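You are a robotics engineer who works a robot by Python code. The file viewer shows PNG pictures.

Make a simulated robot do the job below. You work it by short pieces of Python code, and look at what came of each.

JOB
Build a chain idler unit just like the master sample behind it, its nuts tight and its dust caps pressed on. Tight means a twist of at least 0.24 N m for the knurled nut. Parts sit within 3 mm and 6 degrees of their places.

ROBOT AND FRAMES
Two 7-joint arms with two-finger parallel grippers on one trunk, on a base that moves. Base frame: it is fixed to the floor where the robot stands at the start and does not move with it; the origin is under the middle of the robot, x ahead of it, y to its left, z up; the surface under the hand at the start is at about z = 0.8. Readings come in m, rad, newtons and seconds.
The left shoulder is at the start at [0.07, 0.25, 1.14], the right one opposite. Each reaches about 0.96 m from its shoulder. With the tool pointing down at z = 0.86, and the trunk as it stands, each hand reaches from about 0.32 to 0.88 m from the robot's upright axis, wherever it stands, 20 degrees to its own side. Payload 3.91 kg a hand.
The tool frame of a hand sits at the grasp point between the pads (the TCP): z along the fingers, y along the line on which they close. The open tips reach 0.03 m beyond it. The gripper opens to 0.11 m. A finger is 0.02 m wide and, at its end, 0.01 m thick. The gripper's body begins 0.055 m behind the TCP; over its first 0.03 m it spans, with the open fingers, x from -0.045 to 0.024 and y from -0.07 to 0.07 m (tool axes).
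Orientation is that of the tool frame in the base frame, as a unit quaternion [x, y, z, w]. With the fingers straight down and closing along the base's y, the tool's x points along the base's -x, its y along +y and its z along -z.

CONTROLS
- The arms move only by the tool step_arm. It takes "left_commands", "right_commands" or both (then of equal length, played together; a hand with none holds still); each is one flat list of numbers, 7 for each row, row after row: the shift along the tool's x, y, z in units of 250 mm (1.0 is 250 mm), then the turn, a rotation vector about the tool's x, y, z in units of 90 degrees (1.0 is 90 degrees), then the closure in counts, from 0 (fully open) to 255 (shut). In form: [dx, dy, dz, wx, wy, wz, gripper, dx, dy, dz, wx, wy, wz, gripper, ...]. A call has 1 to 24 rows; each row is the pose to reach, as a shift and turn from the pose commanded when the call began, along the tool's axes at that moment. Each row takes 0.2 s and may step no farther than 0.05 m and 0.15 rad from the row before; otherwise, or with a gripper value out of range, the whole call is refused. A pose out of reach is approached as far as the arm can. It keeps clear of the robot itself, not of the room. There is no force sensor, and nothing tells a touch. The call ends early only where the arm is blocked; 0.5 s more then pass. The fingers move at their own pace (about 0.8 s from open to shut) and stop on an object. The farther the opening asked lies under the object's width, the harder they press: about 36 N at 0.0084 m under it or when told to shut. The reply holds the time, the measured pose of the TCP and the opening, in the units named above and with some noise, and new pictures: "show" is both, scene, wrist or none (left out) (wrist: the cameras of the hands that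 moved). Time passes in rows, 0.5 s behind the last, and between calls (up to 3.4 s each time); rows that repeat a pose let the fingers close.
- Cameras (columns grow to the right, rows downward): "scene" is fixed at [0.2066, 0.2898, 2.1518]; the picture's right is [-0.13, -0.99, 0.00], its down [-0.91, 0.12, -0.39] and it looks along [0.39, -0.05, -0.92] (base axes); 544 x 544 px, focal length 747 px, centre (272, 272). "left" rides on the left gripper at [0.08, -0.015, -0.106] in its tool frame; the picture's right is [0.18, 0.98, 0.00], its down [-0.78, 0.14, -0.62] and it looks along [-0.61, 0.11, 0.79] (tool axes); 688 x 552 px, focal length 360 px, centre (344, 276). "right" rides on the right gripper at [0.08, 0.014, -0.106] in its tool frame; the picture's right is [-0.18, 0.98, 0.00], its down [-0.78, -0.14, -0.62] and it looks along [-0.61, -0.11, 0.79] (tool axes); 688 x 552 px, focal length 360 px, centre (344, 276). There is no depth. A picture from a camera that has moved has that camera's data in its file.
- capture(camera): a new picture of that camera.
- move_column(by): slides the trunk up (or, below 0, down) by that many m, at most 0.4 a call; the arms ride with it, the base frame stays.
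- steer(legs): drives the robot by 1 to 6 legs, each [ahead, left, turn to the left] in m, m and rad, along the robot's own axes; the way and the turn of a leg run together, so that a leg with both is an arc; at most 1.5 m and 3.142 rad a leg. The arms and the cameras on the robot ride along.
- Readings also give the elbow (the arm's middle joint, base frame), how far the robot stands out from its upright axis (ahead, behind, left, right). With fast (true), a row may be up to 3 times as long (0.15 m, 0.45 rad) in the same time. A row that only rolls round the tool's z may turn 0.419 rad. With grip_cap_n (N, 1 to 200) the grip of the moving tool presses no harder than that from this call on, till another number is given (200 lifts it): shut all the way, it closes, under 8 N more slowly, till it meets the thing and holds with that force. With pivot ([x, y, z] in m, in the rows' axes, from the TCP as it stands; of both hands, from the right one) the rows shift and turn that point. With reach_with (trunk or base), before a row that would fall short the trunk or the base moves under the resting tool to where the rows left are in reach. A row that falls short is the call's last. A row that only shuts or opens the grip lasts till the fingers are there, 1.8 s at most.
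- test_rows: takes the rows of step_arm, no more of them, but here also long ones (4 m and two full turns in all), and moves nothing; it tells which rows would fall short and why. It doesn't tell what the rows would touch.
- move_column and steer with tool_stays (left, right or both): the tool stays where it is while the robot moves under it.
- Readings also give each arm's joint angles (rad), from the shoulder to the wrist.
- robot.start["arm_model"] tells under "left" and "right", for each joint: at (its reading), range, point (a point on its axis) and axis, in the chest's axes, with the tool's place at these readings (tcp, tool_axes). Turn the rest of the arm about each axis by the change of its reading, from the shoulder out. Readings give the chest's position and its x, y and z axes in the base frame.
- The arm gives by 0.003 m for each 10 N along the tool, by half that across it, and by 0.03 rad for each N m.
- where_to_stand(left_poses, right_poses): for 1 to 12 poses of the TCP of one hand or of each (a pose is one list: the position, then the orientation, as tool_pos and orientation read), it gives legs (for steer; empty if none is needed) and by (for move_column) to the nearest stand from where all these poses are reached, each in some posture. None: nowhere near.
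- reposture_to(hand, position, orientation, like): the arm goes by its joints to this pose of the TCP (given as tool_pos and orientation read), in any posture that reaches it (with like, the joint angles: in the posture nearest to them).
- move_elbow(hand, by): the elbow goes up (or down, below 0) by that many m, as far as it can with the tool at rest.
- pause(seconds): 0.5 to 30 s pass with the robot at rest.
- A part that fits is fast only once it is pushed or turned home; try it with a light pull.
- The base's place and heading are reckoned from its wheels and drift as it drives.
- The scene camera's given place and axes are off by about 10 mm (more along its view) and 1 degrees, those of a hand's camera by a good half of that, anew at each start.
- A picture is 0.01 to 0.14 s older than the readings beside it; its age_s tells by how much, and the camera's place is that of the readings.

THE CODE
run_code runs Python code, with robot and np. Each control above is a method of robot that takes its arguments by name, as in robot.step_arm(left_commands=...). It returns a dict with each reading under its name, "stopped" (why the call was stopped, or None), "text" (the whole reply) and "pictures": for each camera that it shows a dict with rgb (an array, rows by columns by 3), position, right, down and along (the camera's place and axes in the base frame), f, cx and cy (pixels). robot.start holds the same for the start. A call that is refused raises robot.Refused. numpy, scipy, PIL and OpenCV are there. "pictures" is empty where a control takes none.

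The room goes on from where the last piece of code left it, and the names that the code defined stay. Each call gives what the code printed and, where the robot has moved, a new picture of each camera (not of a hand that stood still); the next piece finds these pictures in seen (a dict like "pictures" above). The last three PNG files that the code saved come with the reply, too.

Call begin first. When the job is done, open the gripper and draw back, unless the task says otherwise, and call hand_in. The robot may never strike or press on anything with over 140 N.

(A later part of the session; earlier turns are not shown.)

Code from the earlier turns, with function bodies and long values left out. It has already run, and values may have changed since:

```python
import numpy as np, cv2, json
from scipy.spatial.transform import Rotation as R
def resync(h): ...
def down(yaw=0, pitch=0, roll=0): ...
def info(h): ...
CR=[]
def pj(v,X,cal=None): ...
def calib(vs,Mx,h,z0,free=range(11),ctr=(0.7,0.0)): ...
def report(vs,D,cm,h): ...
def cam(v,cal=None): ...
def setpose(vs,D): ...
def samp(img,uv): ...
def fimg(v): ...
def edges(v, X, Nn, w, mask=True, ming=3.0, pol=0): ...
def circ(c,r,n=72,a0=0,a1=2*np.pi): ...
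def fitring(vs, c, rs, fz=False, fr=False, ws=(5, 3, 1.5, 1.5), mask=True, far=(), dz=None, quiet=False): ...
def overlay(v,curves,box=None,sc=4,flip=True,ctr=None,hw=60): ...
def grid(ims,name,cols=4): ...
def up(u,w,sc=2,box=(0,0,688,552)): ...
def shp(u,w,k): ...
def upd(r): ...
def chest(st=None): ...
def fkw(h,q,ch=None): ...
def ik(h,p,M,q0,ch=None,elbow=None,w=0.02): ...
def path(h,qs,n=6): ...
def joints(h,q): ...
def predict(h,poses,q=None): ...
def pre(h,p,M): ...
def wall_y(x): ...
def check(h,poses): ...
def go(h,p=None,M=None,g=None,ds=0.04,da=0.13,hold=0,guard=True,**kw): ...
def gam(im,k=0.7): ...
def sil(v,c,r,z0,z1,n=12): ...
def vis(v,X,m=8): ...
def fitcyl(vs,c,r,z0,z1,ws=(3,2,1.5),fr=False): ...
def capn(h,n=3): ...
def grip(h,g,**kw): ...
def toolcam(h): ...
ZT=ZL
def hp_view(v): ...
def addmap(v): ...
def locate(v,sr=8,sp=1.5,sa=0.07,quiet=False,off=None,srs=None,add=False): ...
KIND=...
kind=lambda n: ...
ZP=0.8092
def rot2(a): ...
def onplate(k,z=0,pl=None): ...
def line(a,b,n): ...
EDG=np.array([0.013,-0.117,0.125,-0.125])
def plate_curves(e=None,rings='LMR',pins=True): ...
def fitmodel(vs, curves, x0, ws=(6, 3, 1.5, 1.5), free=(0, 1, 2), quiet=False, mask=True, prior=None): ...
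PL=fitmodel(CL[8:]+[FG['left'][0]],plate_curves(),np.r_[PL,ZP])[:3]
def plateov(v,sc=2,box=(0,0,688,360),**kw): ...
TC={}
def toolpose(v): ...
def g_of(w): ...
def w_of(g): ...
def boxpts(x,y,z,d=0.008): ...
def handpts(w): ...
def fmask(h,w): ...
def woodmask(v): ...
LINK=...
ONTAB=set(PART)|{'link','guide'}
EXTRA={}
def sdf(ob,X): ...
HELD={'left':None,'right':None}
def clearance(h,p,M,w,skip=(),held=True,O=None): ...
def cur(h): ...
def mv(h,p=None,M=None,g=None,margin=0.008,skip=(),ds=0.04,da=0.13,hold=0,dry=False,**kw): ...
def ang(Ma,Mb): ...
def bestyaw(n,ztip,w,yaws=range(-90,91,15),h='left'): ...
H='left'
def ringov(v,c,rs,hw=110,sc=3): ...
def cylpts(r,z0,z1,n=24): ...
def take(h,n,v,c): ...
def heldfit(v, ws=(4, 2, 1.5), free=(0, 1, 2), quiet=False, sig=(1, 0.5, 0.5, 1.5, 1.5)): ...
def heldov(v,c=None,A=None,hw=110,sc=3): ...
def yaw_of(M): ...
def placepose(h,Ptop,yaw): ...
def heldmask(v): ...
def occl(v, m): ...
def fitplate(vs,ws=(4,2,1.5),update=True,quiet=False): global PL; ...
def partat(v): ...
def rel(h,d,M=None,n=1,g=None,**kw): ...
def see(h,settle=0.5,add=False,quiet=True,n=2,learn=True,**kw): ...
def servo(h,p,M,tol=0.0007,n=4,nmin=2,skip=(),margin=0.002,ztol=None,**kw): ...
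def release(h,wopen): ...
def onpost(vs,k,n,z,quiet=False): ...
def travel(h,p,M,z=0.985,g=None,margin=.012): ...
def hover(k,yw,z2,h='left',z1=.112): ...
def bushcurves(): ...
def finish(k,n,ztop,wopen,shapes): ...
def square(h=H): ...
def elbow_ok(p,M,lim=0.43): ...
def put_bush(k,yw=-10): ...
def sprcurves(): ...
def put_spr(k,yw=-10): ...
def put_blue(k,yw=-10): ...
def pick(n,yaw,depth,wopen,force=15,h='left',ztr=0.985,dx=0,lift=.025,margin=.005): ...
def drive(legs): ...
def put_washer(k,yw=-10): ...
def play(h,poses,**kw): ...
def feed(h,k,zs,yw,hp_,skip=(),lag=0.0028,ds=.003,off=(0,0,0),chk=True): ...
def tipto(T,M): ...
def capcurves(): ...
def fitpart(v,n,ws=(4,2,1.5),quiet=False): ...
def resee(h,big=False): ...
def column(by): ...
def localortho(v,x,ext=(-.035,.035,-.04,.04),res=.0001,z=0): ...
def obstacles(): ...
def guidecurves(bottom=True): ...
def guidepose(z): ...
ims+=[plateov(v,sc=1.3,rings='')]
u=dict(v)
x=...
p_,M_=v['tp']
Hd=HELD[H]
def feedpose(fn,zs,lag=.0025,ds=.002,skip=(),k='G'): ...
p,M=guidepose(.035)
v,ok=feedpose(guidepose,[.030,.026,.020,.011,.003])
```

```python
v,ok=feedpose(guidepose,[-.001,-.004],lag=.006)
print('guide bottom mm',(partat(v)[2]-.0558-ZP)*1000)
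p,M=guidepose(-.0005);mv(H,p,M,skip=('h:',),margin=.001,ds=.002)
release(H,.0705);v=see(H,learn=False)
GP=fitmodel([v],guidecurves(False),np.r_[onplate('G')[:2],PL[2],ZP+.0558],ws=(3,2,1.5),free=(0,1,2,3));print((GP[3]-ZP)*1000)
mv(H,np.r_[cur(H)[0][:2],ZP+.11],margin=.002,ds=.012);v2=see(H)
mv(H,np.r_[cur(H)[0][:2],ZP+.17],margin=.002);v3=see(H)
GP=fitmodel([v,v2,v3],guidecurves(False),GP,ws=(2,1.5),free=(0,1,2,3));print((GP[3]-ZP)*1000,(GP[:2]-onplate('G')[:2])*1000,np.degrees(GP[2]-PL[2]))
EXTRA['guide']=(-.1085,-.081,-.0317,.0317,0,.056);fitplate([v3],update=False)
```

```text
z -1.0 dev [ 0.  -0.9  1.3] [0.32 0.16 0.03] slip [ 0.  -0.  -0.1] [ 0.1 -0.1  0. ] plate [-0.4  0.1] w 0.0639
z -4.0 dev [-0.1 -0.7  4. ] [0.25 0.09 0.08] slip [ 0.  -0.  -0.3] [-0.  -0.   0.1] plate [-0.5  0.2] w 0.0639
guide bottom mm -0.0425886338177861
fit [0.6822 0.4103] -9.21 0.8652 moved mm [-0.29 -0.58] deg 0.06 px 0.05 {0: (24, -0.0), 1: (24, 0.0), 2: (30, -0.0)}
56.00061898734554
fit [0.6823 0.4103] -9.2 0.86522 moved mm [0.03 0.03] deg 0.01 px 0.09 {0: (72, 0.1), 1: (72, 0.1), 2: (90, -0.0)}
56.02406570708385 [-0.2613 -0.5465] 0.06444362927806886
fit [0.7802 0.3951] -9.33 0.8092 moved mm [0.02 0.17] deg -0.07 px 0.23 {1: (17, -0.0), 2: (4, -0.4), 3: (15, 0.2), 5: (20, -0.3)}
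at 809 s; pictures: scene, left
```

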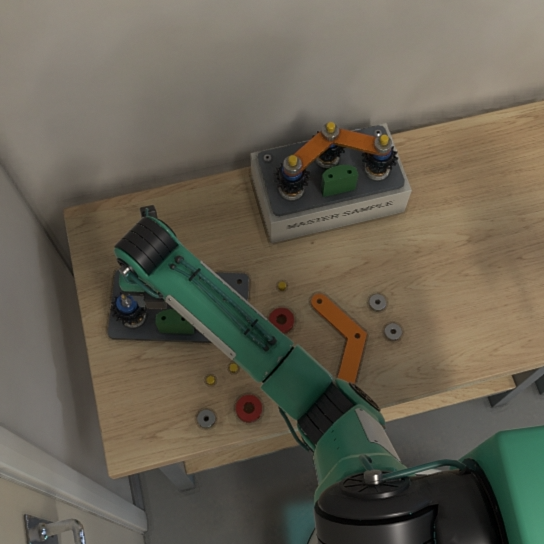

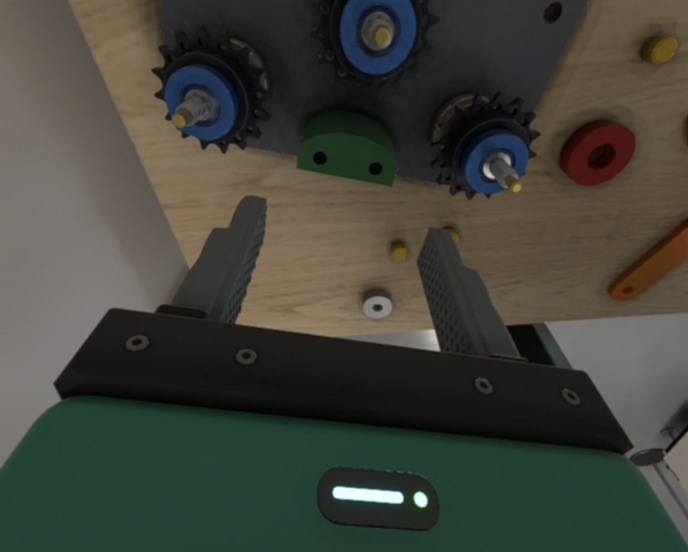

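```python
mv(H,[0.67,0.28,0.99],down(100));mv(H,[0.67,0.14,0.95],down(38),g=g_of(.05));info(H);vl=see(H,add=True)
d=LINK['lB']-(LINK['lA']+LINK['lC'])/2;LP=np.r_[LINK['lB'][:2],np.arctan2(d[1],d[0]),ZT+.0078]
LH=dict(L=np.array([-.05,.085,0]),M=np.zeros(3),R=np.array([-.05,-.085,0]));HW=[.016]
def linkcurves(sides=True):
    cs=[(circ(LH[k],.0056,32),0) for k in 'LMR']
    if sides:
        for k in 'LR':
            u=LH[k]/np.linalg.norm(LH[k]);t=np.array([u[1],-u[0],0])
            cs+=[(line(u*.014+t*HW[0],u*.095+t*HW[0],30),1),(line(u*.095-t*HW[0],u*.014-t*HW[0],30),1)]
    return cs
vs=[vl,CR[3],CR[4],CR[5]]
LP=fitmodel(vs,linkcurves(False),LP,ws=(3,2,1.5))
for hw in(.0145,.015,.0155,.016): HW[0]=hw;print(hw,end=' ');fitmodel(vs,linkcurves(),LP,ws=(3,2),free=(0,))
grid([localortho(u,LP,ext=(-.08,.03,-.11,.11),res=.00025) for u in(vl,CR[3])],'l1.png',2)
t,Ct=TC[H];uu=dict(vl);uu['pose']=(t,Ct);fm=fmask(H,.03)
for arm,sg in (('L',1),('R',-1),('R',1),('L',-1)):
  for s_ in (.024,):
    u=LH[arm]/np.linalg.norm(LH[arm]);yaw=np.degrees(LP[2]+np.arctan2(sg*u[1],sg*u[0]));M=down(yaw);p=rot2(LP[2])@(u*s_)+[LP[0],LP[1],ZT+.031]
    out={}
    for k in 'LMR':
        q=pj(uu,M.T@(rot2(LP[2])@LH[k]+[LP[0],LP[1],LP[3]]-p));out[k]=(q.round().tolist(),int(0<=q[0]<688 and 0<=q[1]<552 and fm[int(q[1]),int(q[0])]))
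    print(arm,round(yaw,1),s_,out)
```

```text
left pos [0.6676 0.1352 0.9525] err mm [-0.6 -4.3  0.9] deg [ 0.1  -0.03 -0.04] w 0.0514 q [0.155, -0.007, -0.136, 1.674, 0.016, -1.827, 0.798] elb [0.3061, 0.1836, 1.0685] chest [0.1586, -0.062, 1.4608]
fit [0.6269 0.0757] -82.53 0.80509 moved mm [0.05 0.06] deg 0.07 px 0.13 {0: (128, 0.1), 1: (128, -0.0), 2: (64, -0.1)}
0.0145 fit [0.6269 0.0757] -82.53 0.80509 moved mm [-0.01  0.  ] deg 0.0 px 0.28 {0: (128, 0.1), 1: (128, -0.0), 2: (64, -0.1), 3: (29, -2.0), 4: (115, -1.5), 5: (90, -1.6)}
0.015 fit [0.6269 0.0757] -82.53 0.80509 moved mm [-0.01  0.  ] deg 0.0 px 0.3 {0: (128, 0.1), 1: (128, -0.0), 2: (64, -0.1), 3: (30, -1.3), 4: (120, -1.0), 5: (106, -1.1)}
0.0155 fit [0.6269 0.0757] -82.53 0.80509 moved mm [-0.01  0.  ] deg 0.0 px 0.25 {0: (128, 0.1), 1: (128, -0.0), 2: (64, -0.1), 3: (30, -0.5), 4: (120, -0.4), 5: (111, -0.4)}
0.016 fit [0.6269 0.0757] -82.53 0.80509 moved mm [-0.  0.] deg 0.0 px 0.17 {0: (128, 0.1), 1: (128, -0.0), 2: (64, -0.1), 3: (30, 0.2), 4: (120, 0.2), 5: (112, 0.2)}
L 37.9 0.024 {'L': ([320.0, 351.0], 0), 'M': ([358.0, 189.0], 1), 'R': ([634.0, 106.0], 1)}
R -23.0 0.024 {'L': ([466.0, 366.0], 0), 'M': ([336.0, 282.0], 1), 'R': ([393.0, 39.0], 1)}
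R -203.0 0.024 {'L': ([100.0, -19.0], 0), 'M': ([358.0, 189.0], 1), 'R': ([320.0, 351.0], 0)}
L -142.1 0.024 {'L': ([393.0, 39.0], 1), 'M': ([336.0, 282.0], 1), 'R': ([159.0, 326.0], 0)}
at 814 s; pictures: scene, left, l1.png
```

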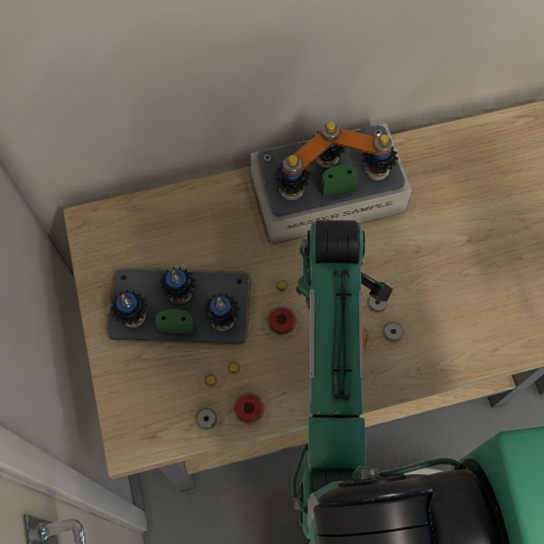

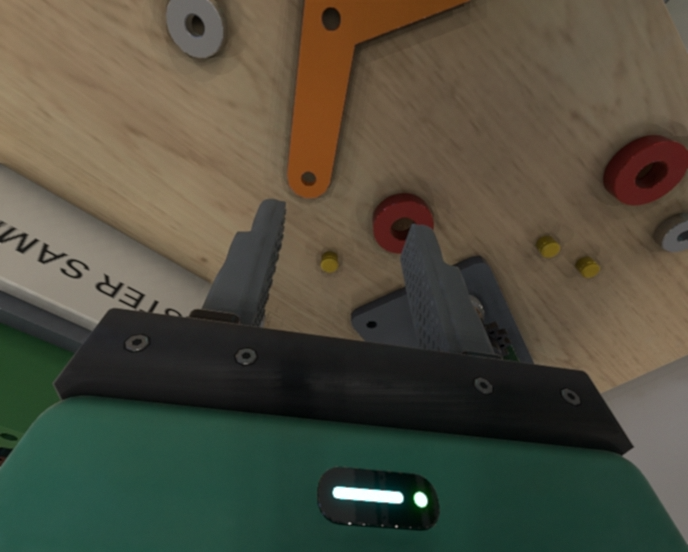

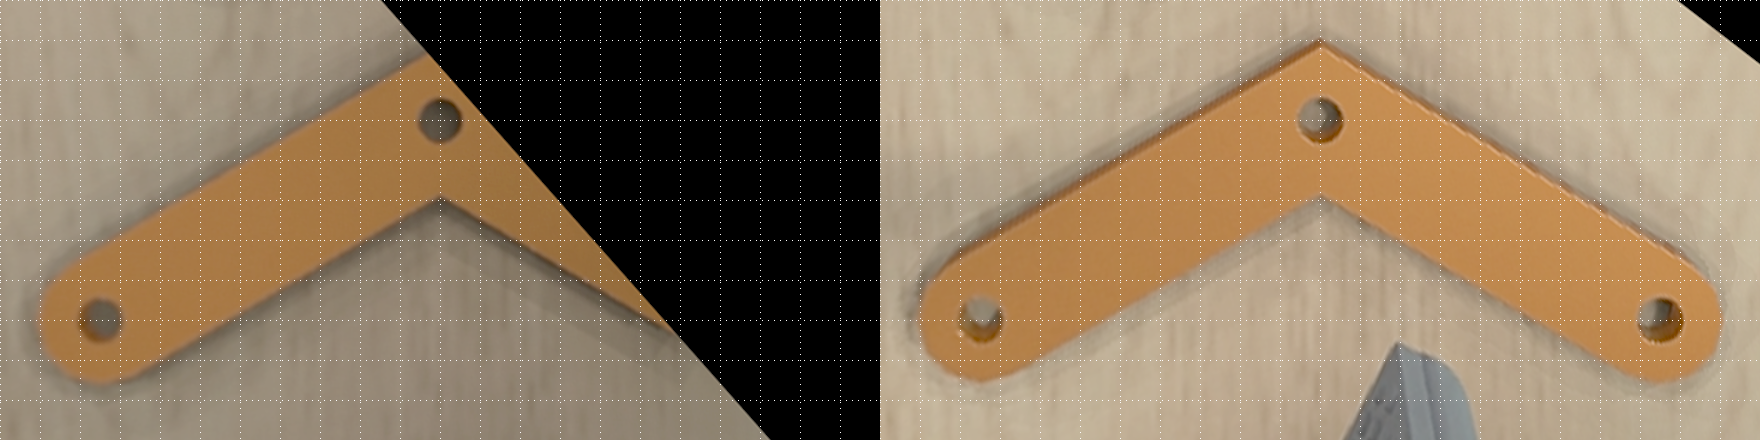

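```python
HW[0]=.0159;u=LH['L']/np.linalg.norm(LH['L']);yaw=np.degrees(LP[2]+np.arctan2(u[1],u[0]));M=down(yaw)
pg=rot2(LP[2])@(u*.0235)+[LP[0],LP[1],ZT+.0304];print(clearance(H,pg,M,.046,skip=('table','link')))
mv(H,pg+[0,0,.04],M,g=g_of(.046));see(H,add=True);mv(H,pg+[0,0,.014],M,ds=.015,margin=.004);v0=see(H);LP=fitmodel([v0],linkcurves(),LP,ws=(2,1.5))
mv(H,pg+[0,0,.004],M,ds=.005,skip=('table','link'));see(H)
v=servo(H,pg,M,tol=.001,ztol=.0005,n=6,nmin=1,ds=.003,skip=('table','link'))
w=grip(H,255,grip_cap_n=20);v1=see(H,learn=False);x=fitmodel([v1],linkcurves(),LP,ws=(3,2,1.5));print(w)
p,Mt=v1['tp'];c1=np.array([x[0],x[1],x[3]]);ONTAB.discard('link');KIND['lin']=dict(h=.0078,rs=(.0056,),far=(0,),r=.016)
HELD[H]=dict(n='link',c=Mt.T@(c1-p),A=Mt.T@rot2(x[2]),curves=linkcurves())
HELD[H]['pts']=np.vstack([cylpts(.016,0,-.008,12)+LH[k]*t_ for k in 'LR' for t_ in np.linspace(0,1,8)])@HELD[H]['A'].T+HELD[H]['c'];print(HELD[H]['c']*1000)
SG=(1,.5,.3,2,2);FA=(0,1,2,3,4,5)
heldfit(v1,free=FA,sig=SG)
mv(H,cur(H)[0]+[0,0,.008],skip=('table','h:'),margin=.001,ds=.003)
for i in range(3):
    v2=see(H,settle=2);print(v2['w'],end=' ');heldfit(v2,free=FA,sig=SG)
def heldfull(v,c=None,A=None):
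    h=v['h'];Hd=HELD[h];u=dict(v);u['pose']=TC[h];c=Hd['c'] if c is None else c;A=Hd['A'] if A is None else A
    return gam(overlay(u,[X@A.T+c for (X,_),_ in Hd['curves']],box=(200,30,688,350),sc=2.5))
grid([heldfull(v2)],'l2.png')
```

```text
[(0.0223, 'f:nut1'), (0.0417, 'f:nut2'), (0.0715, 'f:red1')]
fit [0.6271 0.0757] -82.55 0.80509 moved mm [0.12 0.  ] deg -0.02 px 0.17 {1: (32, -0.1), 2: (32, -0.1), 3: (28, -0.3), 4: (27, -0.3), 5: (30, -0.1)}
servo 6 err mm [ 0.02 -0.92  0.61] deg [-0.1   0.11 -0.01]
fit [0.6269 0.0758] -82.46 0.80509 moved mm [-0.17  0.06] deg 0.09 px 0.15 {1: (32, -0.1), 2: (32, -0.2), 4: (13, -0.3), 5: (30, -0.1)}
0.0316
[23.5605  0.067  23.2675]
held shift mm [ 0.03 -0.07  0.03] tilt [-0.33 -0.41 -0.02] n [0, 32, 32, 0, 13, 30, 0] res 0.17 c [23.59 -0.01 23.3 ]
0.0316 held shift mm [ 0.02 -0.09  0.04] tilt [-0.47 -0.49 -0.07] n [0, 32, 32, 0, 13, 30, 0] res 0.21 c [23.58 -0.02 23.31]
0.0316 held shift mm [ 0.01 -0.09  0.05] tilt [-0.47 -0.47 -0.08] n [0, 32, 31, 0, 13, 30, 0] res 0.21 c [23.57 -0.03 23.32]
0.0316 held shift mm [ 0.01 -0.1   0.03] tilt [-0.47 -0.48 -0.08] n [0, 32, 31, 0, 13, 30, 0] res 0.21 c [23.57 -0.03 23.29]
at 834 s; pictures: scene, left, l2.png
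```

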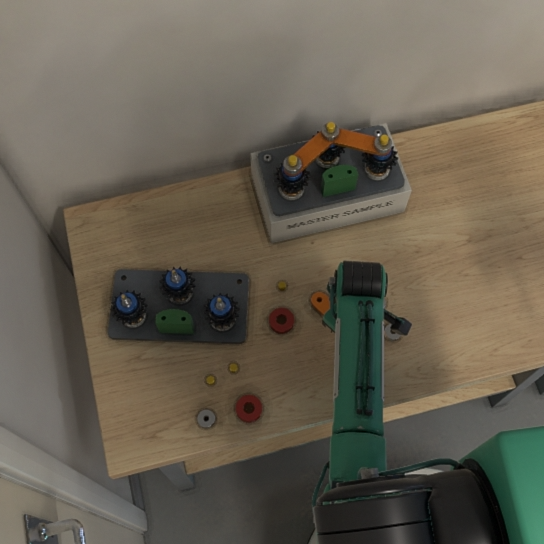

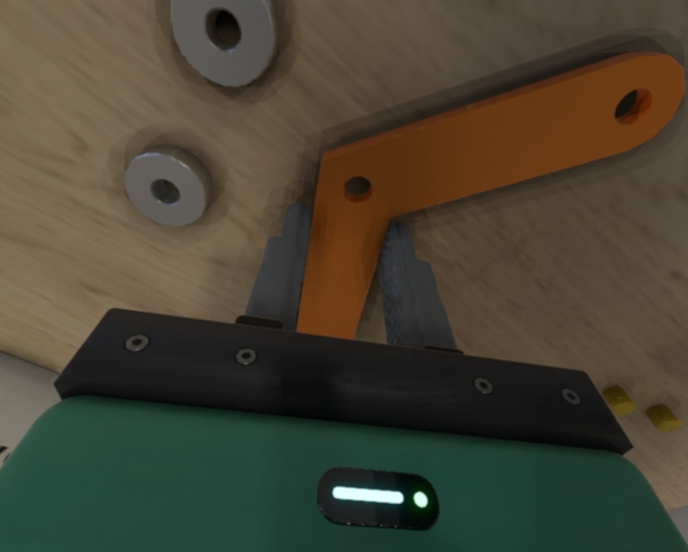

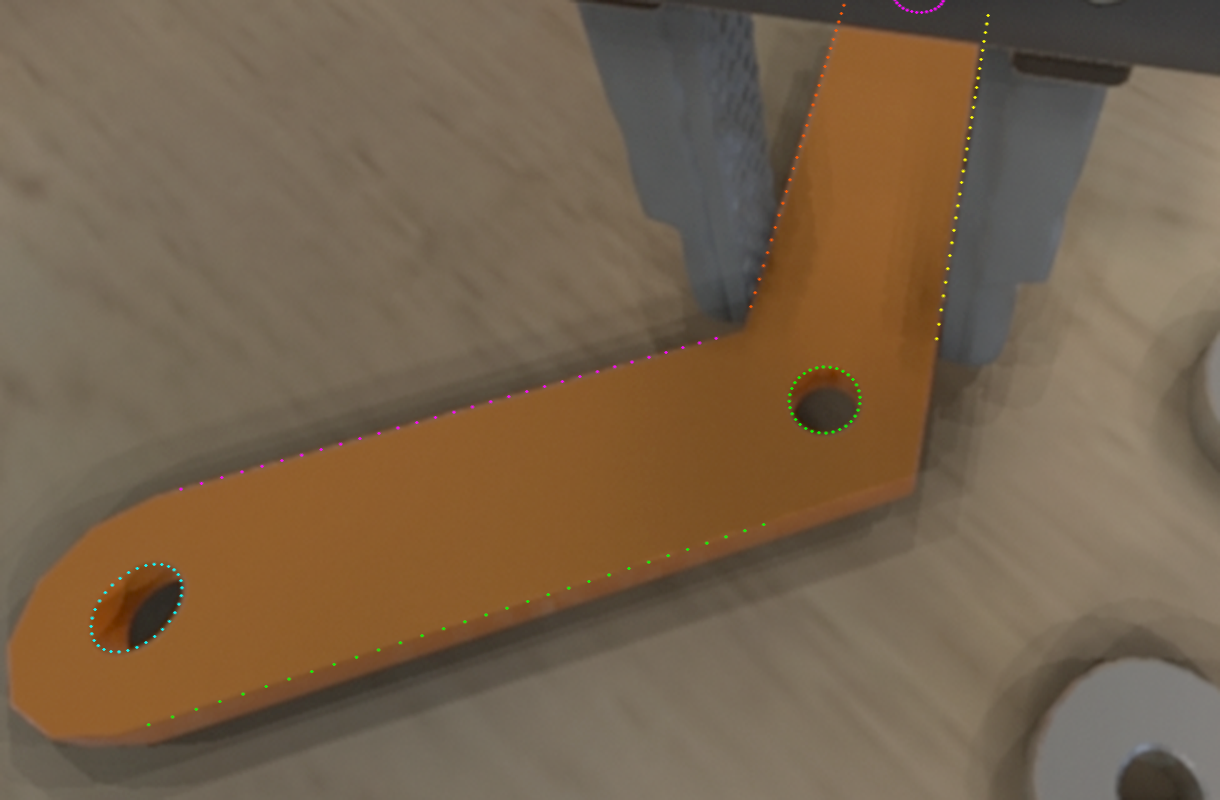

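```python
ca,Aa=heldfit(v1,free=FA,sig=SG,quiet=True)
p0=cur(H)[0];mv(H,p0+[0,0,.02],skip=('table','h:table'),margin=.001,ds=.02);mv(H,p0+[0,0,.004],skip=('table','h:table'),margin=.001,ds=.02)
v2=see(H,settle=1.5);cb,Ab=heldfit(v2,free=FA,sig=SG);print(v2['w'])
assert np.linalg.norm(ang(Ab,Aa))<0.6
HELD[H]['A']=Ab@Aa.T@HELD[H]['A'];HELD[H]['c']=HELD[H]['c']+cb-ca
def linkpose(z,off=(0,0,0),dyaw=0):
    Hd=HELD[H];M=rot2(PL[2]+np.radians(dyaw))@Hd['A'].T;return onplate('M',z+.0078)+off-M@Hd['c'],M
def linkerr(v,c=None,A=None):
    p_,M_=v['tp'];Hd=HELD[H];c=Hd['c'] if c is None else c;A=Hd['A'] if A is None else A
    return np.array([(p_+M_@(c+A@(LH[k]-[0,0,.0078]))-onplate(k))*1000 for k in 'LMR'])
p,M=linkpose(.128);print(yaw_of(M))
mv(H,[0.65,0.10,0.90],ds=.012,skip=('table',),margin=.002);mv(H,[0.66,0.15,p[2]],down(60),ds=.015,da=.06);v=see(H);heldfit(v,free=FA,sig=SG)
mv(H,p,M,ds=.018,da=.06);v=see(H);heldfit(v,free=FA,sig=SG);fitplate([v],update=False)
p,M=linkpose(.110);v=servo(H,p,M,ds=.006,tol=.001);heldfit(v,free=FA,sig=SG);fitplate([v],update=False);print(linkerr(v).round(2));info(H)
grid([plateov(v,rings='',pins=False)],'l3.png')
```

```text
held shift mm [ 0.01 -0.12  0.03] tilt [-0.49 -0.49 -0.09] n [0, 32, 32, 0, 13, 30, 0] res 0.24 c [23.57 -0.05 23.3 ]
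0.0316
111.0495422961353
held shift mm [ 0.18 -0.06  0.22] tilt [-0.27 -0.5  -0.01] n [0, 27, 31, 0, 13, 30, 0] res 0.33 c [23.72 -0.04 23.49]
held shift mm [ 1.43 -0.31  0.04] tilt [ 1.54  1.56 -0.17] n [0, 32, 11, 0, 14, 30, 0] res 0.32 c [24.97 -0.29 23.31]
fit [0.7806 0.3949] -9.07 0.8092 moved mm [ 0.4  -0.04] deg 0.19 px 0.14 {0: (38, -0.0), 2: (10, -0.2), 4: (24, -0.1)}
servo 4 err mm [ 1.07 -0.66  0.3 ] deg [0.34 0.15 0.05]
held shift mm [ 1.44 -0.28 -0.  ] tilt [ 1.71  1.1  -0.08] n [0, 32, 12, 0, 14, 30, 0] res 0.34 c [24.98 -0.26 23.27]
fit [0.7806 0.3949] -9.05 0.8092 moved mm [ 0.38 -0.04] deg 0.21 px 0.12 {0: (40, -0.0), 2: (9, -0.2), 4: (24, -0.1)}
[[  0.93  -0.5  110.78]
 [  1.01  -0.47 110.15]
 [  1.08  -0.52 109.86]]
left pos [0.7447 0.422  0.9529] err mm [ 0.2 -0.9  1.4] deg [ 0.13  0.07 -0.08] w 0.0316 q [0.457, 0.117, 0.471, 1.251, -0.108, -1.705, 1.447] elb [0.4154, 0.2473, 1.1123] chest [0.1621, -0.0598, 1.4598]
at 850 s; pictures: scene, left, l3.png
```

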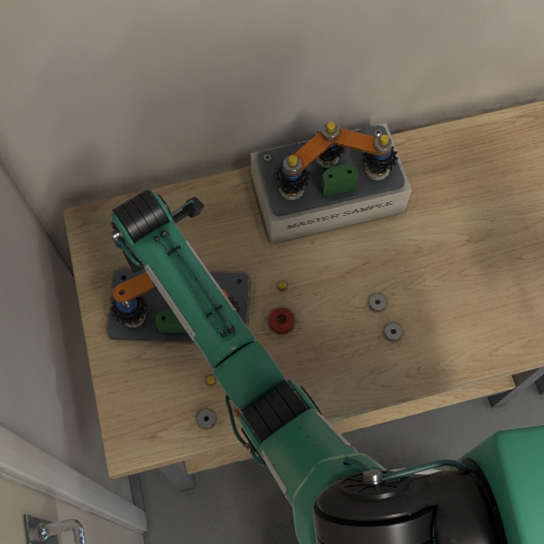

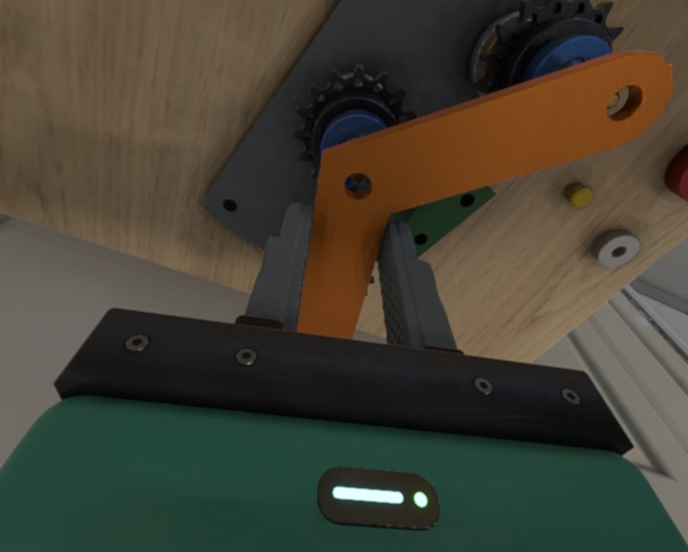

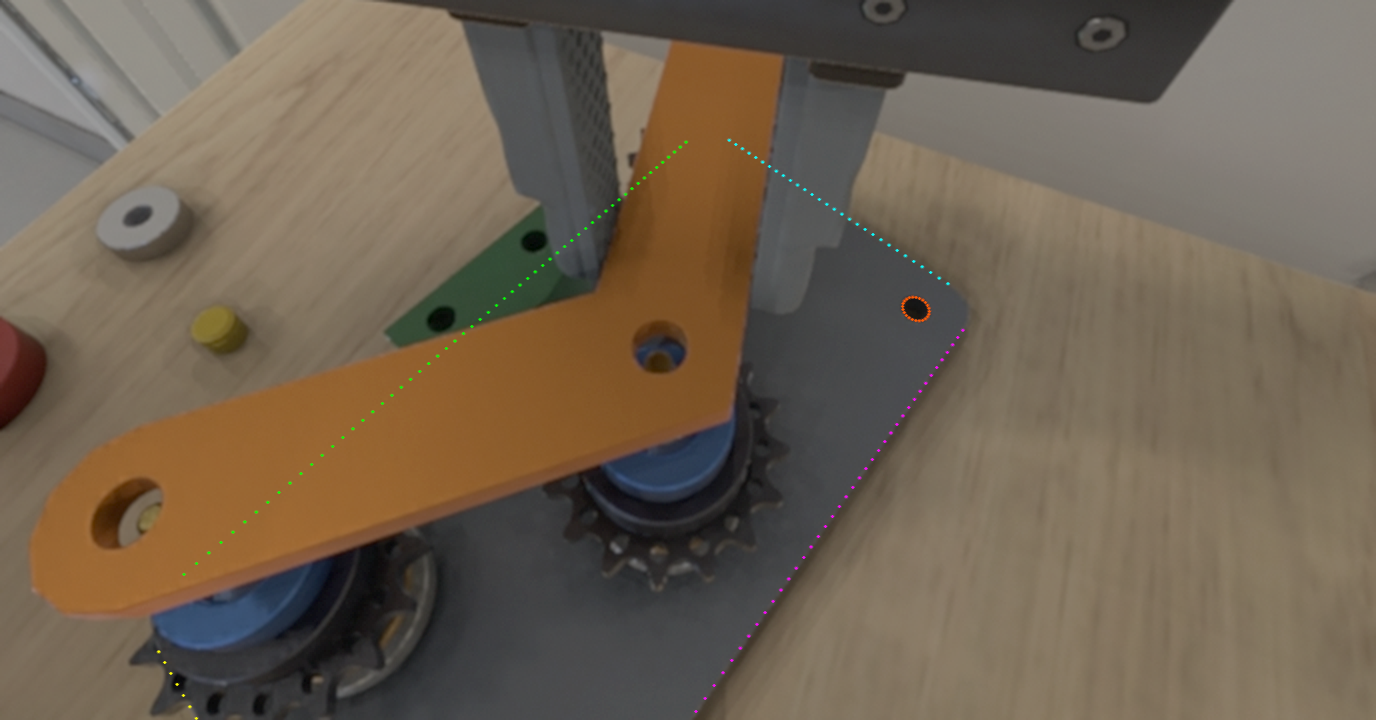

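```python
SG2=(3,.5,2,5,5)
for i in range(3):
    v=see(H,settle=1.5);print(v['w'],end=' ');c2,A2=heldfit(v,ws=(12,8,4,2,1.5),free=FA,sig=SG2)
print(linkerr(v,c2,A2).round(2))
grid([heldfull(v,c2,A2)],'l4.png')
```

```text
0.0316 held shift mm [ 0.85 -0.14  1.36] tilt [ 1.61 -1.44  0.41] n [0, 32, 32, 0, 14, 30, 0] res 0.34 c [24.39 -0.12 24.63]
0.0316 held shift mm [ 0.83 -0.14  1.41] tilt [ 1.59 -1.39  0.39] n [0, 32, 32, 0, 14, 30, 0] res 0.34 c [24.36 -0.12 24.68]
0.0316 held shift mm [ 0.86 -0.14  1.34] tilt [ 1.63 -1.43  0.41] n [0, 32, 32, 0, 14, 30, 0] res 0.34 c [24.4  -0.12 24.61]
[[  2.14  -0.71 111.95]
 [  1.59  -0.87 108.85]
 [  1.14  -0.4  104.91]]
at 854 s; pictures: scene, l4.png
```

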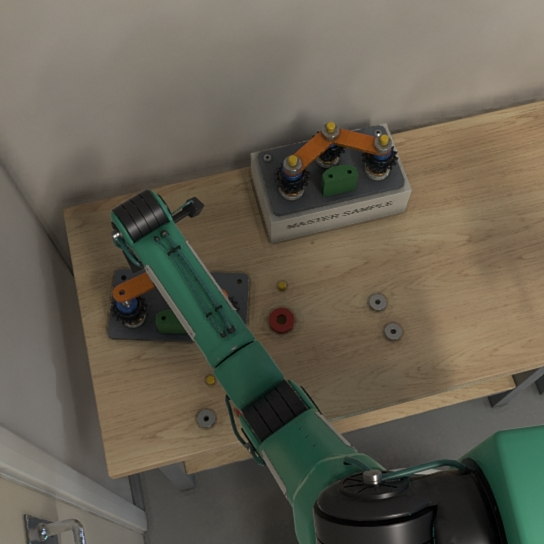

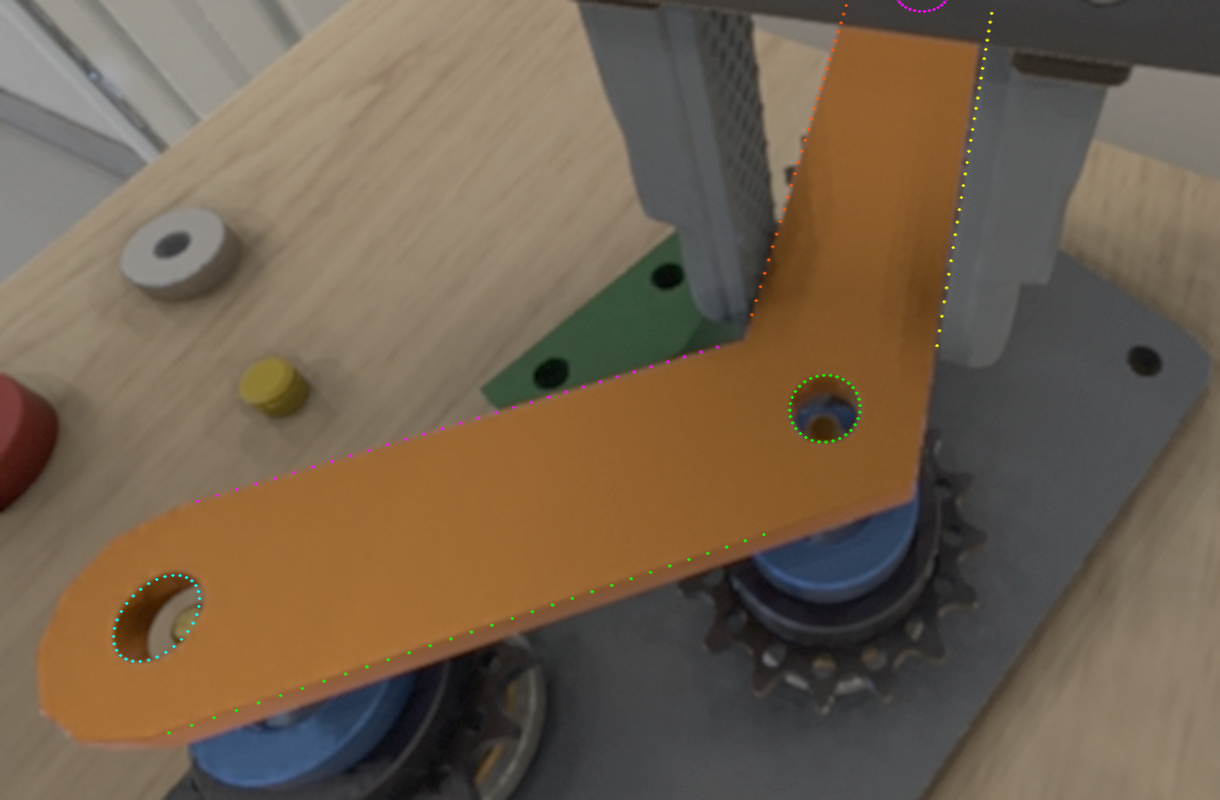

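```python
Hd=HELD[H];bias=R.from_rotvec(np.radians([-.27,-.5,-.01])).as_matrix()
Hd['pts']=(Hd['pts']-Hd['c'])@Hd['A']
Hd['A']=bias.T@A2;Hd['c']=c2-np.array([.18,-.06,.22])*1e-3;Hd['pts']=Hd['pts']@Hd['A'].T+Hd['c']
p,M=linkpose(.109);v=servo(H,p,M,ds=.002,da=.01,tol=.0008,n=3,skip=('h:',));print(linkerr(v).round(2));heldfit(v,free=FA,sig=SG2)
p,M=linkpose(.100);mv(H,p,M,ds=.002,skip=('h:',));v=see(H);print(linkerr(v).round(2));heldfit(v,free=FA,sig=SG2)
ims=[heldfull(v)]
resync('right');Rr='right'
o=pre(Rr,[0.62,0.0,1.03],down(50,40));
mv(Rr,[0.62,-0.05,1.03],down(50,40));info(Rr)
o=pre(Rr,[0.61,0.19,0.96],down(62,50))
grid(ims,'l5.png')
```

```text
servo 2 err mm [-0.17 -0.07 -0.59] deg [-0.08 -0.11 -0.  ]
[[ -0.1   -0.11 108.26]
 [ -0.11  -0.12 108.45]
 [ -0.12  -0.11 108.44]]
held shift mm [ 0.09 -0.06  0.45] tilt [-0.36 -0.36 -0.07] n [0, 32, 32, 0, 14, 30, 0] res 0.33 c [24.31 -0.12 24.84]
[[  0.54   0.53 100.34]
 [  0.54   0.54 100.54]
 [  0.55   0.53 100.52]]
held shift mm [ 0.17 -0.05  0.32] tilt [-0.33 -0.57 -0.  ] n [0, 32, 32, 0, 13, 30, 0] res 0.31 c [24.39 -0.1  24.71]
pred q [ 0.46  0.36 -1.14  1.92  0.33 -1.1   0.38] err 0.0 elb [ 0.405 -0.434  1.123] max y -0.434
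right pos [ 0.6195 -0.0477  1.0255] err mm [-0.5  2.3 -4.5] deg [ 0.05 -0.17  0.26] w 0.1098 q [0.417, 0.48, -1.094, 1.988, 0.375, -1.058, 0.333] elb [0.3843, -0.4761, 1.1323] chest [0.1618, -0.0591, 1.4608]
pred q [ 0.45 -0.01 -1.26  1.4   0.26 -0.7   0.23] err 0.0 elb [ 0.409 -0.284  1.105] max y -0.284
at 861 s; pictures: scene, right, left, l5.png
```

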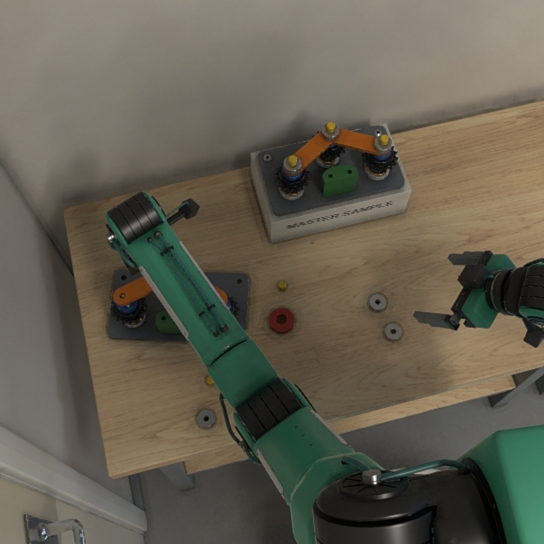

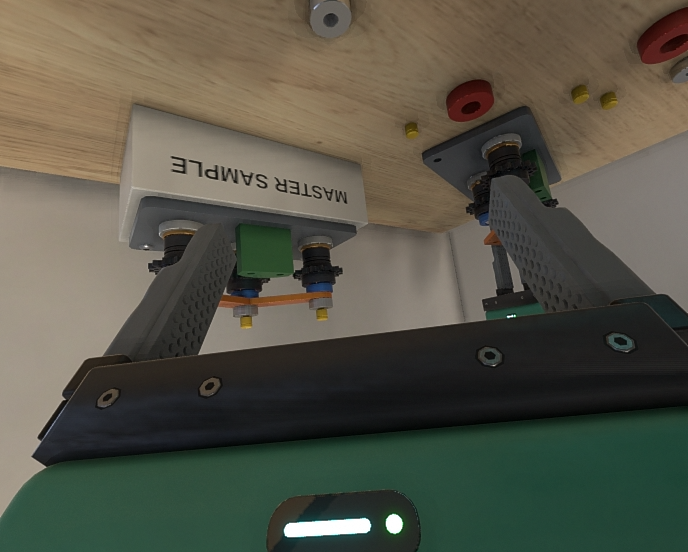

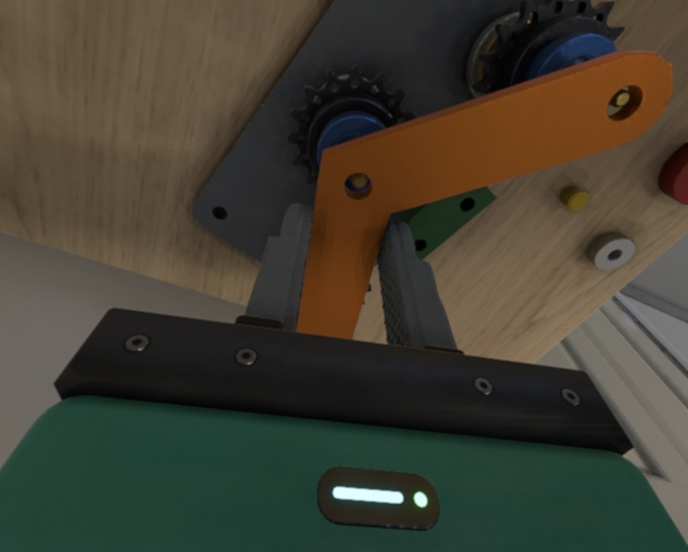

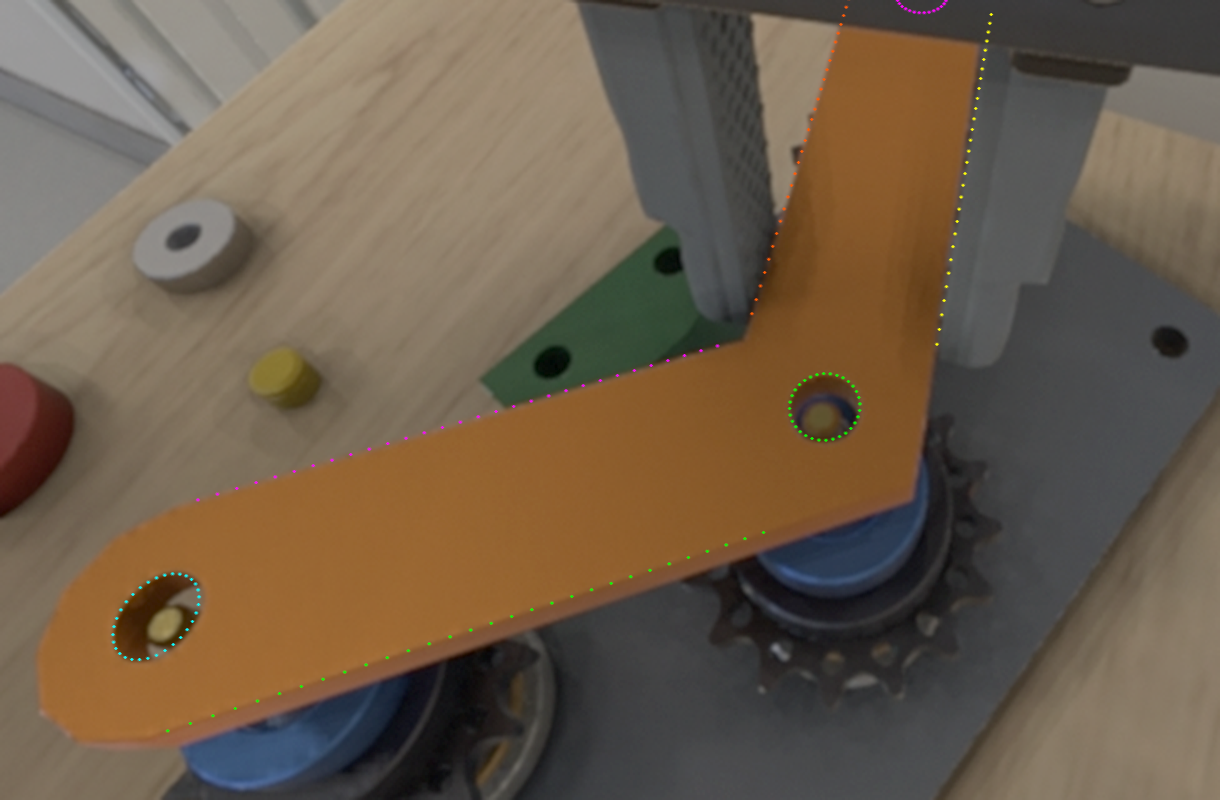

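```python
mv(Rr,[0.62,0.08,0.99],down(60,42));mv(Rr,[0.615,0.20,0.955],down(62,42));info(Rr)
vr=see(Rr,quiet=False,srs=(14,4,3),sp=3);v=see(H);print(linkerr(v).round(2))
def worldlink(v):
    p_,M_=v['tp'];Hd=HELD[H];return [(X@Hd['A'].T+Hd['c'])@M_.T+p_ for (X,_),_ in Hd['curves']]
cs=worldlink(v)
grid([gam(overlay(vr,cs+[circ(onplate(k,.1038),.003,10)[0] for k in 'LMR'],box=(220,120,540,340),sc=4.5))],'l6.png')
```

```text
right pos [0.6152 0.2001 0.9525] err mm [ 0.2  0.1 -2.5] deg [-0.1   0.08  0.25] w 0.1098 q [0.499, -0.072, -1.269, 1.344, 0.314, -0.848, 0.206] elb [0.4246, -0.2608, 1.1151] chest [0.1612, -0.0586, 1.4601]
loc n 519 px 0.08 d mm [0.69 0.42 0.21] deg [0.12 0.09 0.05]
[[  0.54   1.57  99.62]
 [  0.54   1.57  99.95]
 [  0.53   1.57 100.03]]
at 865 s; pictures: scene, right, l6.png
```

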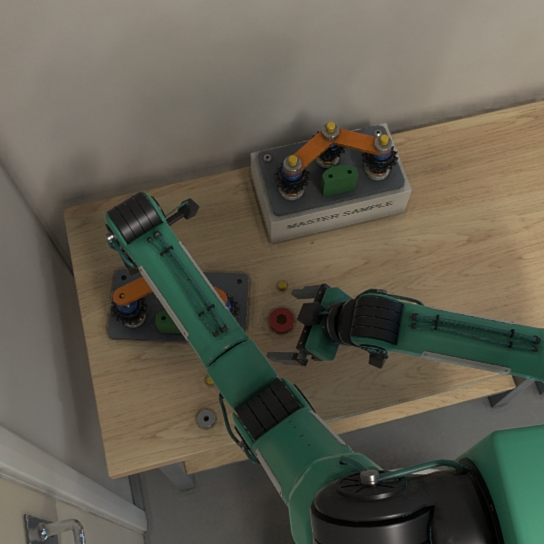

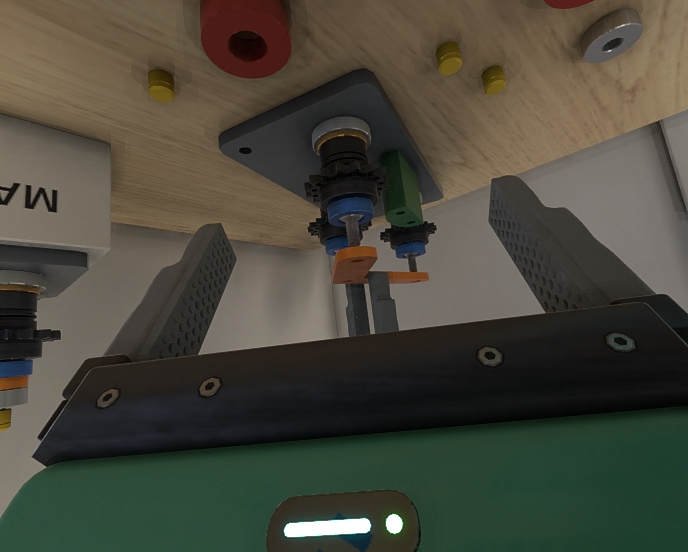

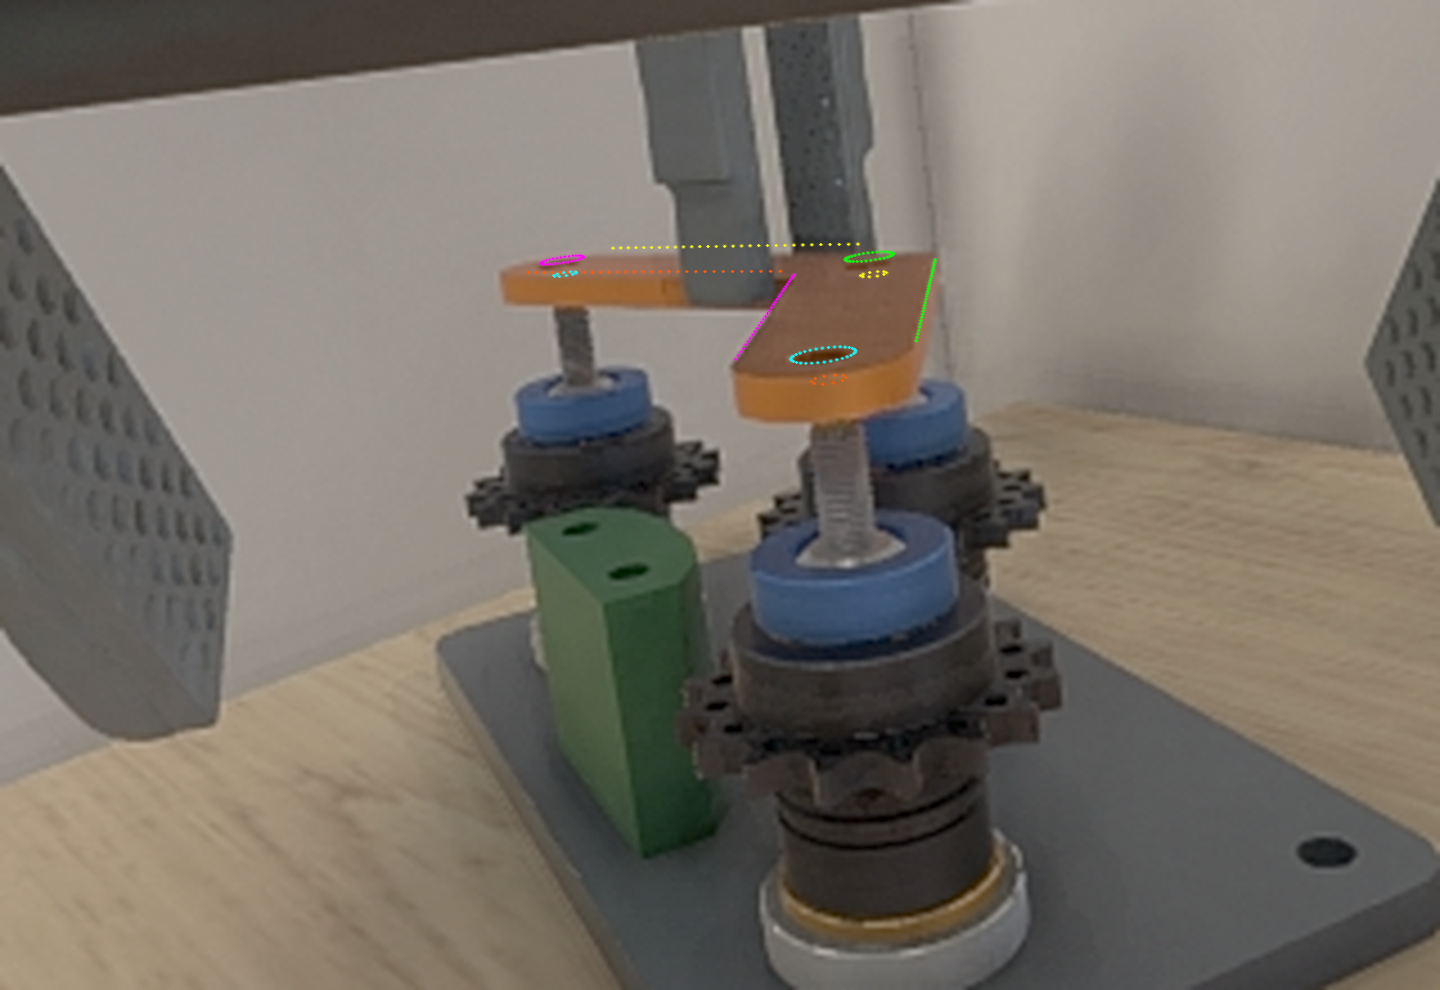

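```python
p,M=linkpose(.0985);v=servo(H,p,M,ds=.002,tol=.0005,nmin=3,n=6,skip=('h:',));print(linkerr(v).round(2))
v,ok=feedpose(linkpose,[.094,.091,.086,.079],k='M',ds=.0015,skip=('f:st',))
vr=see(Rr,settle=0);cs=worldlink(v)
grid([gam(overlay(vr,cs,box=(260,150,500,320),sc=4.5))],'l7.png');print(linkerr(v).round(2))
```

```text
servo 4 err mm [-0.24  0.4  -0.55] deg [0.14 0.07 0.03]
[[-0.32  0.47 98.16]
 [-0.27  0.48 97.89]
 [-0.24  0.46 97.78]]
z 94.0 dev [-0.1 -0.3  0.5] [ 0.08  0.03 -0.06] slip [ 0.  -0.   0.8] [-0.5 -0.7 -0.1] plate [ 0.5 -0.1] w 0.0316
z 91.0 dev [ 0.2 -0.1  0.5] [ 0.18  0.08 -0.03] slip [ 0.  -0.   1.1] [-0.8 -1.  -0.1] plate [ 0.5 -0.1] w 0.0316
z 86.0 dev [ 0.2 -0.1 -0.3] [0.15 0.09 0.01] slip [0.  0.2 0.1] [ 0.4 -0.2 -0.2] plate [ 0.5 -0.2] w 0.0316
z 79.0 dev [-0.1 -0.3  0.6] [ 0.11  0.04 -0.06] slip [ 0.   0.3 -0.2] [ 1.  -0.7  0.1] plate [ 0.5 -0.2] w 0.0316
[[-0.08 -0.23 79.78]
 [-0.17 -0.27 79.59]
 [-0.25 -0.2  79.49]]
at 876 s; pictures: scene, left, l7.png
```

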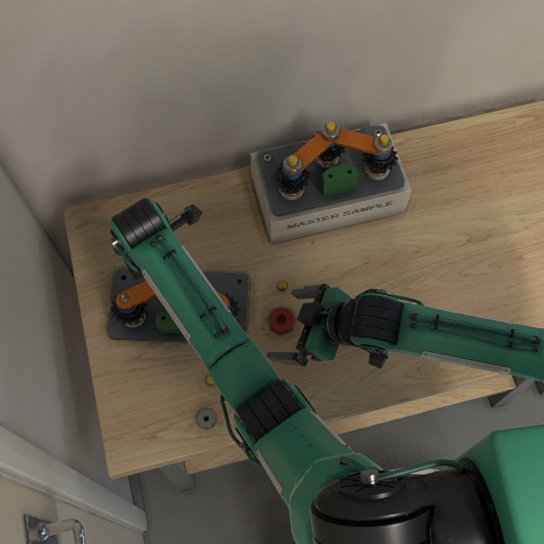

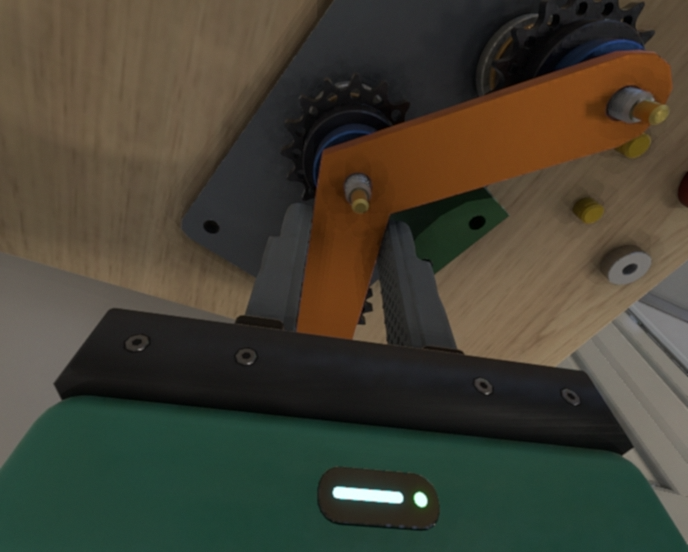

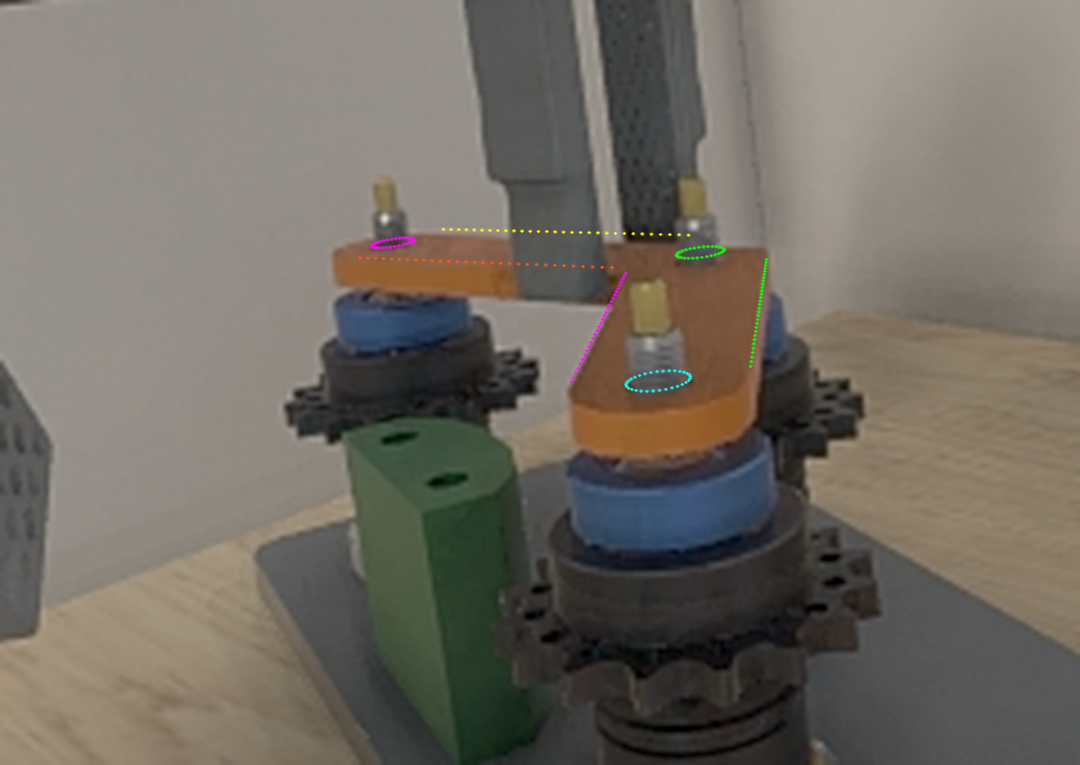

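```python
v,ok=feedpose(linkpose,[.0735],k='M',ds=.0015,skip=('f:st',))
release(H,.046);mv(H,np.r_[cur(H)[0][:2],ZP+.16],margin=.002,ds=.015,skip=('f:st','f:post'))
EXTRA['link']=(-.093,-.008,-.101,.101,.074,.082)
va=see(H);mv(H,[0.70,0.40,0.985],down(30));vb=see(H);mv(H,[0.70,0.41,0.985],down(-9));vc=see(H);vr=see(Rr,settle=0)
def fitplate(vs,ws=(4,2,1.5),update=True,quiet=False):
    global PL
    us=[]
    for v in vs:
        u=dict(v);m=heldmask(v);u['mask']=occl(v,v['mask'] if m is None else m);us.append(u)
    x=fitmodel(us,plate_curves(rings='',pins=False),np.r_[PL,ZP],ws=ws,quiet=quiet,prior=(300,300,30))
    if update: PL=x[:3]
    return x[:3]
fitplate([va,vb,vc,vr])
LQ=fitmodel([va,vb,vc,vr],linkcurves()[3:],np.r_[onplate('M')[:2],PL[2],ZP+.082],free=(0,1,2,3),ws=(3,2,1.5));print('link top mm',(LQ[3]-ZP)*1000)
for k in 'LMR':
    x=fitring([va,vb,vc],onplate(k,.1035),[.003],ws=(2,1.5),far=(1,),quiet=True);print(k,(x[:3]-onplate(k))*1000,x[3]*2000)
grid([gam(overlay(vr,[np.c_[np.tile(onplate(k)[:2],(6,1)),ZP+np.array([.074,.082,.09,.095,.1,.105])] for k in 'LMR'],box=(260,150,500,320),sc=4.5))],'l8.png')
```

```text
z 73.5 dev [ 0.  -0.1  2.6] [-0.03 -0.13  0.01] slip [ 0.   0.4 -0.7] [ 1.5 -0.1  0.2] plate [ 0.5 -0.2] w 0.0316
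RESISTS
fit [0.7803 0.3948] -9.29 0.8092 moved mm [ 0.1  -0.13] deg -0.02 px 0.21 {0: (80, 0.1), 2: (15, -0.1), 3: (22, -0.0), 4: (24, -0.1), 5: (37, -0.2)}
fit [0.7531 0.3994] -8.98 0.89126 moved mm [-0.59  0.23] deg 0.31 px 0.23 {0: (101, -0.3), 1: (30, -0.1), 2: (60, -0.1), 3: (44, -0.0)}
link top mm 82.06295894732607
L [ -0.0191   0.0015 103.8319] 5.687034280837196
M [ -0.2056   0.2014 103.2448] 6.276946713277613
R [  0.1232  -0.1694 103.4183] 6.019732965356356
at 886 s; pictures: scene, left, l8.png
```

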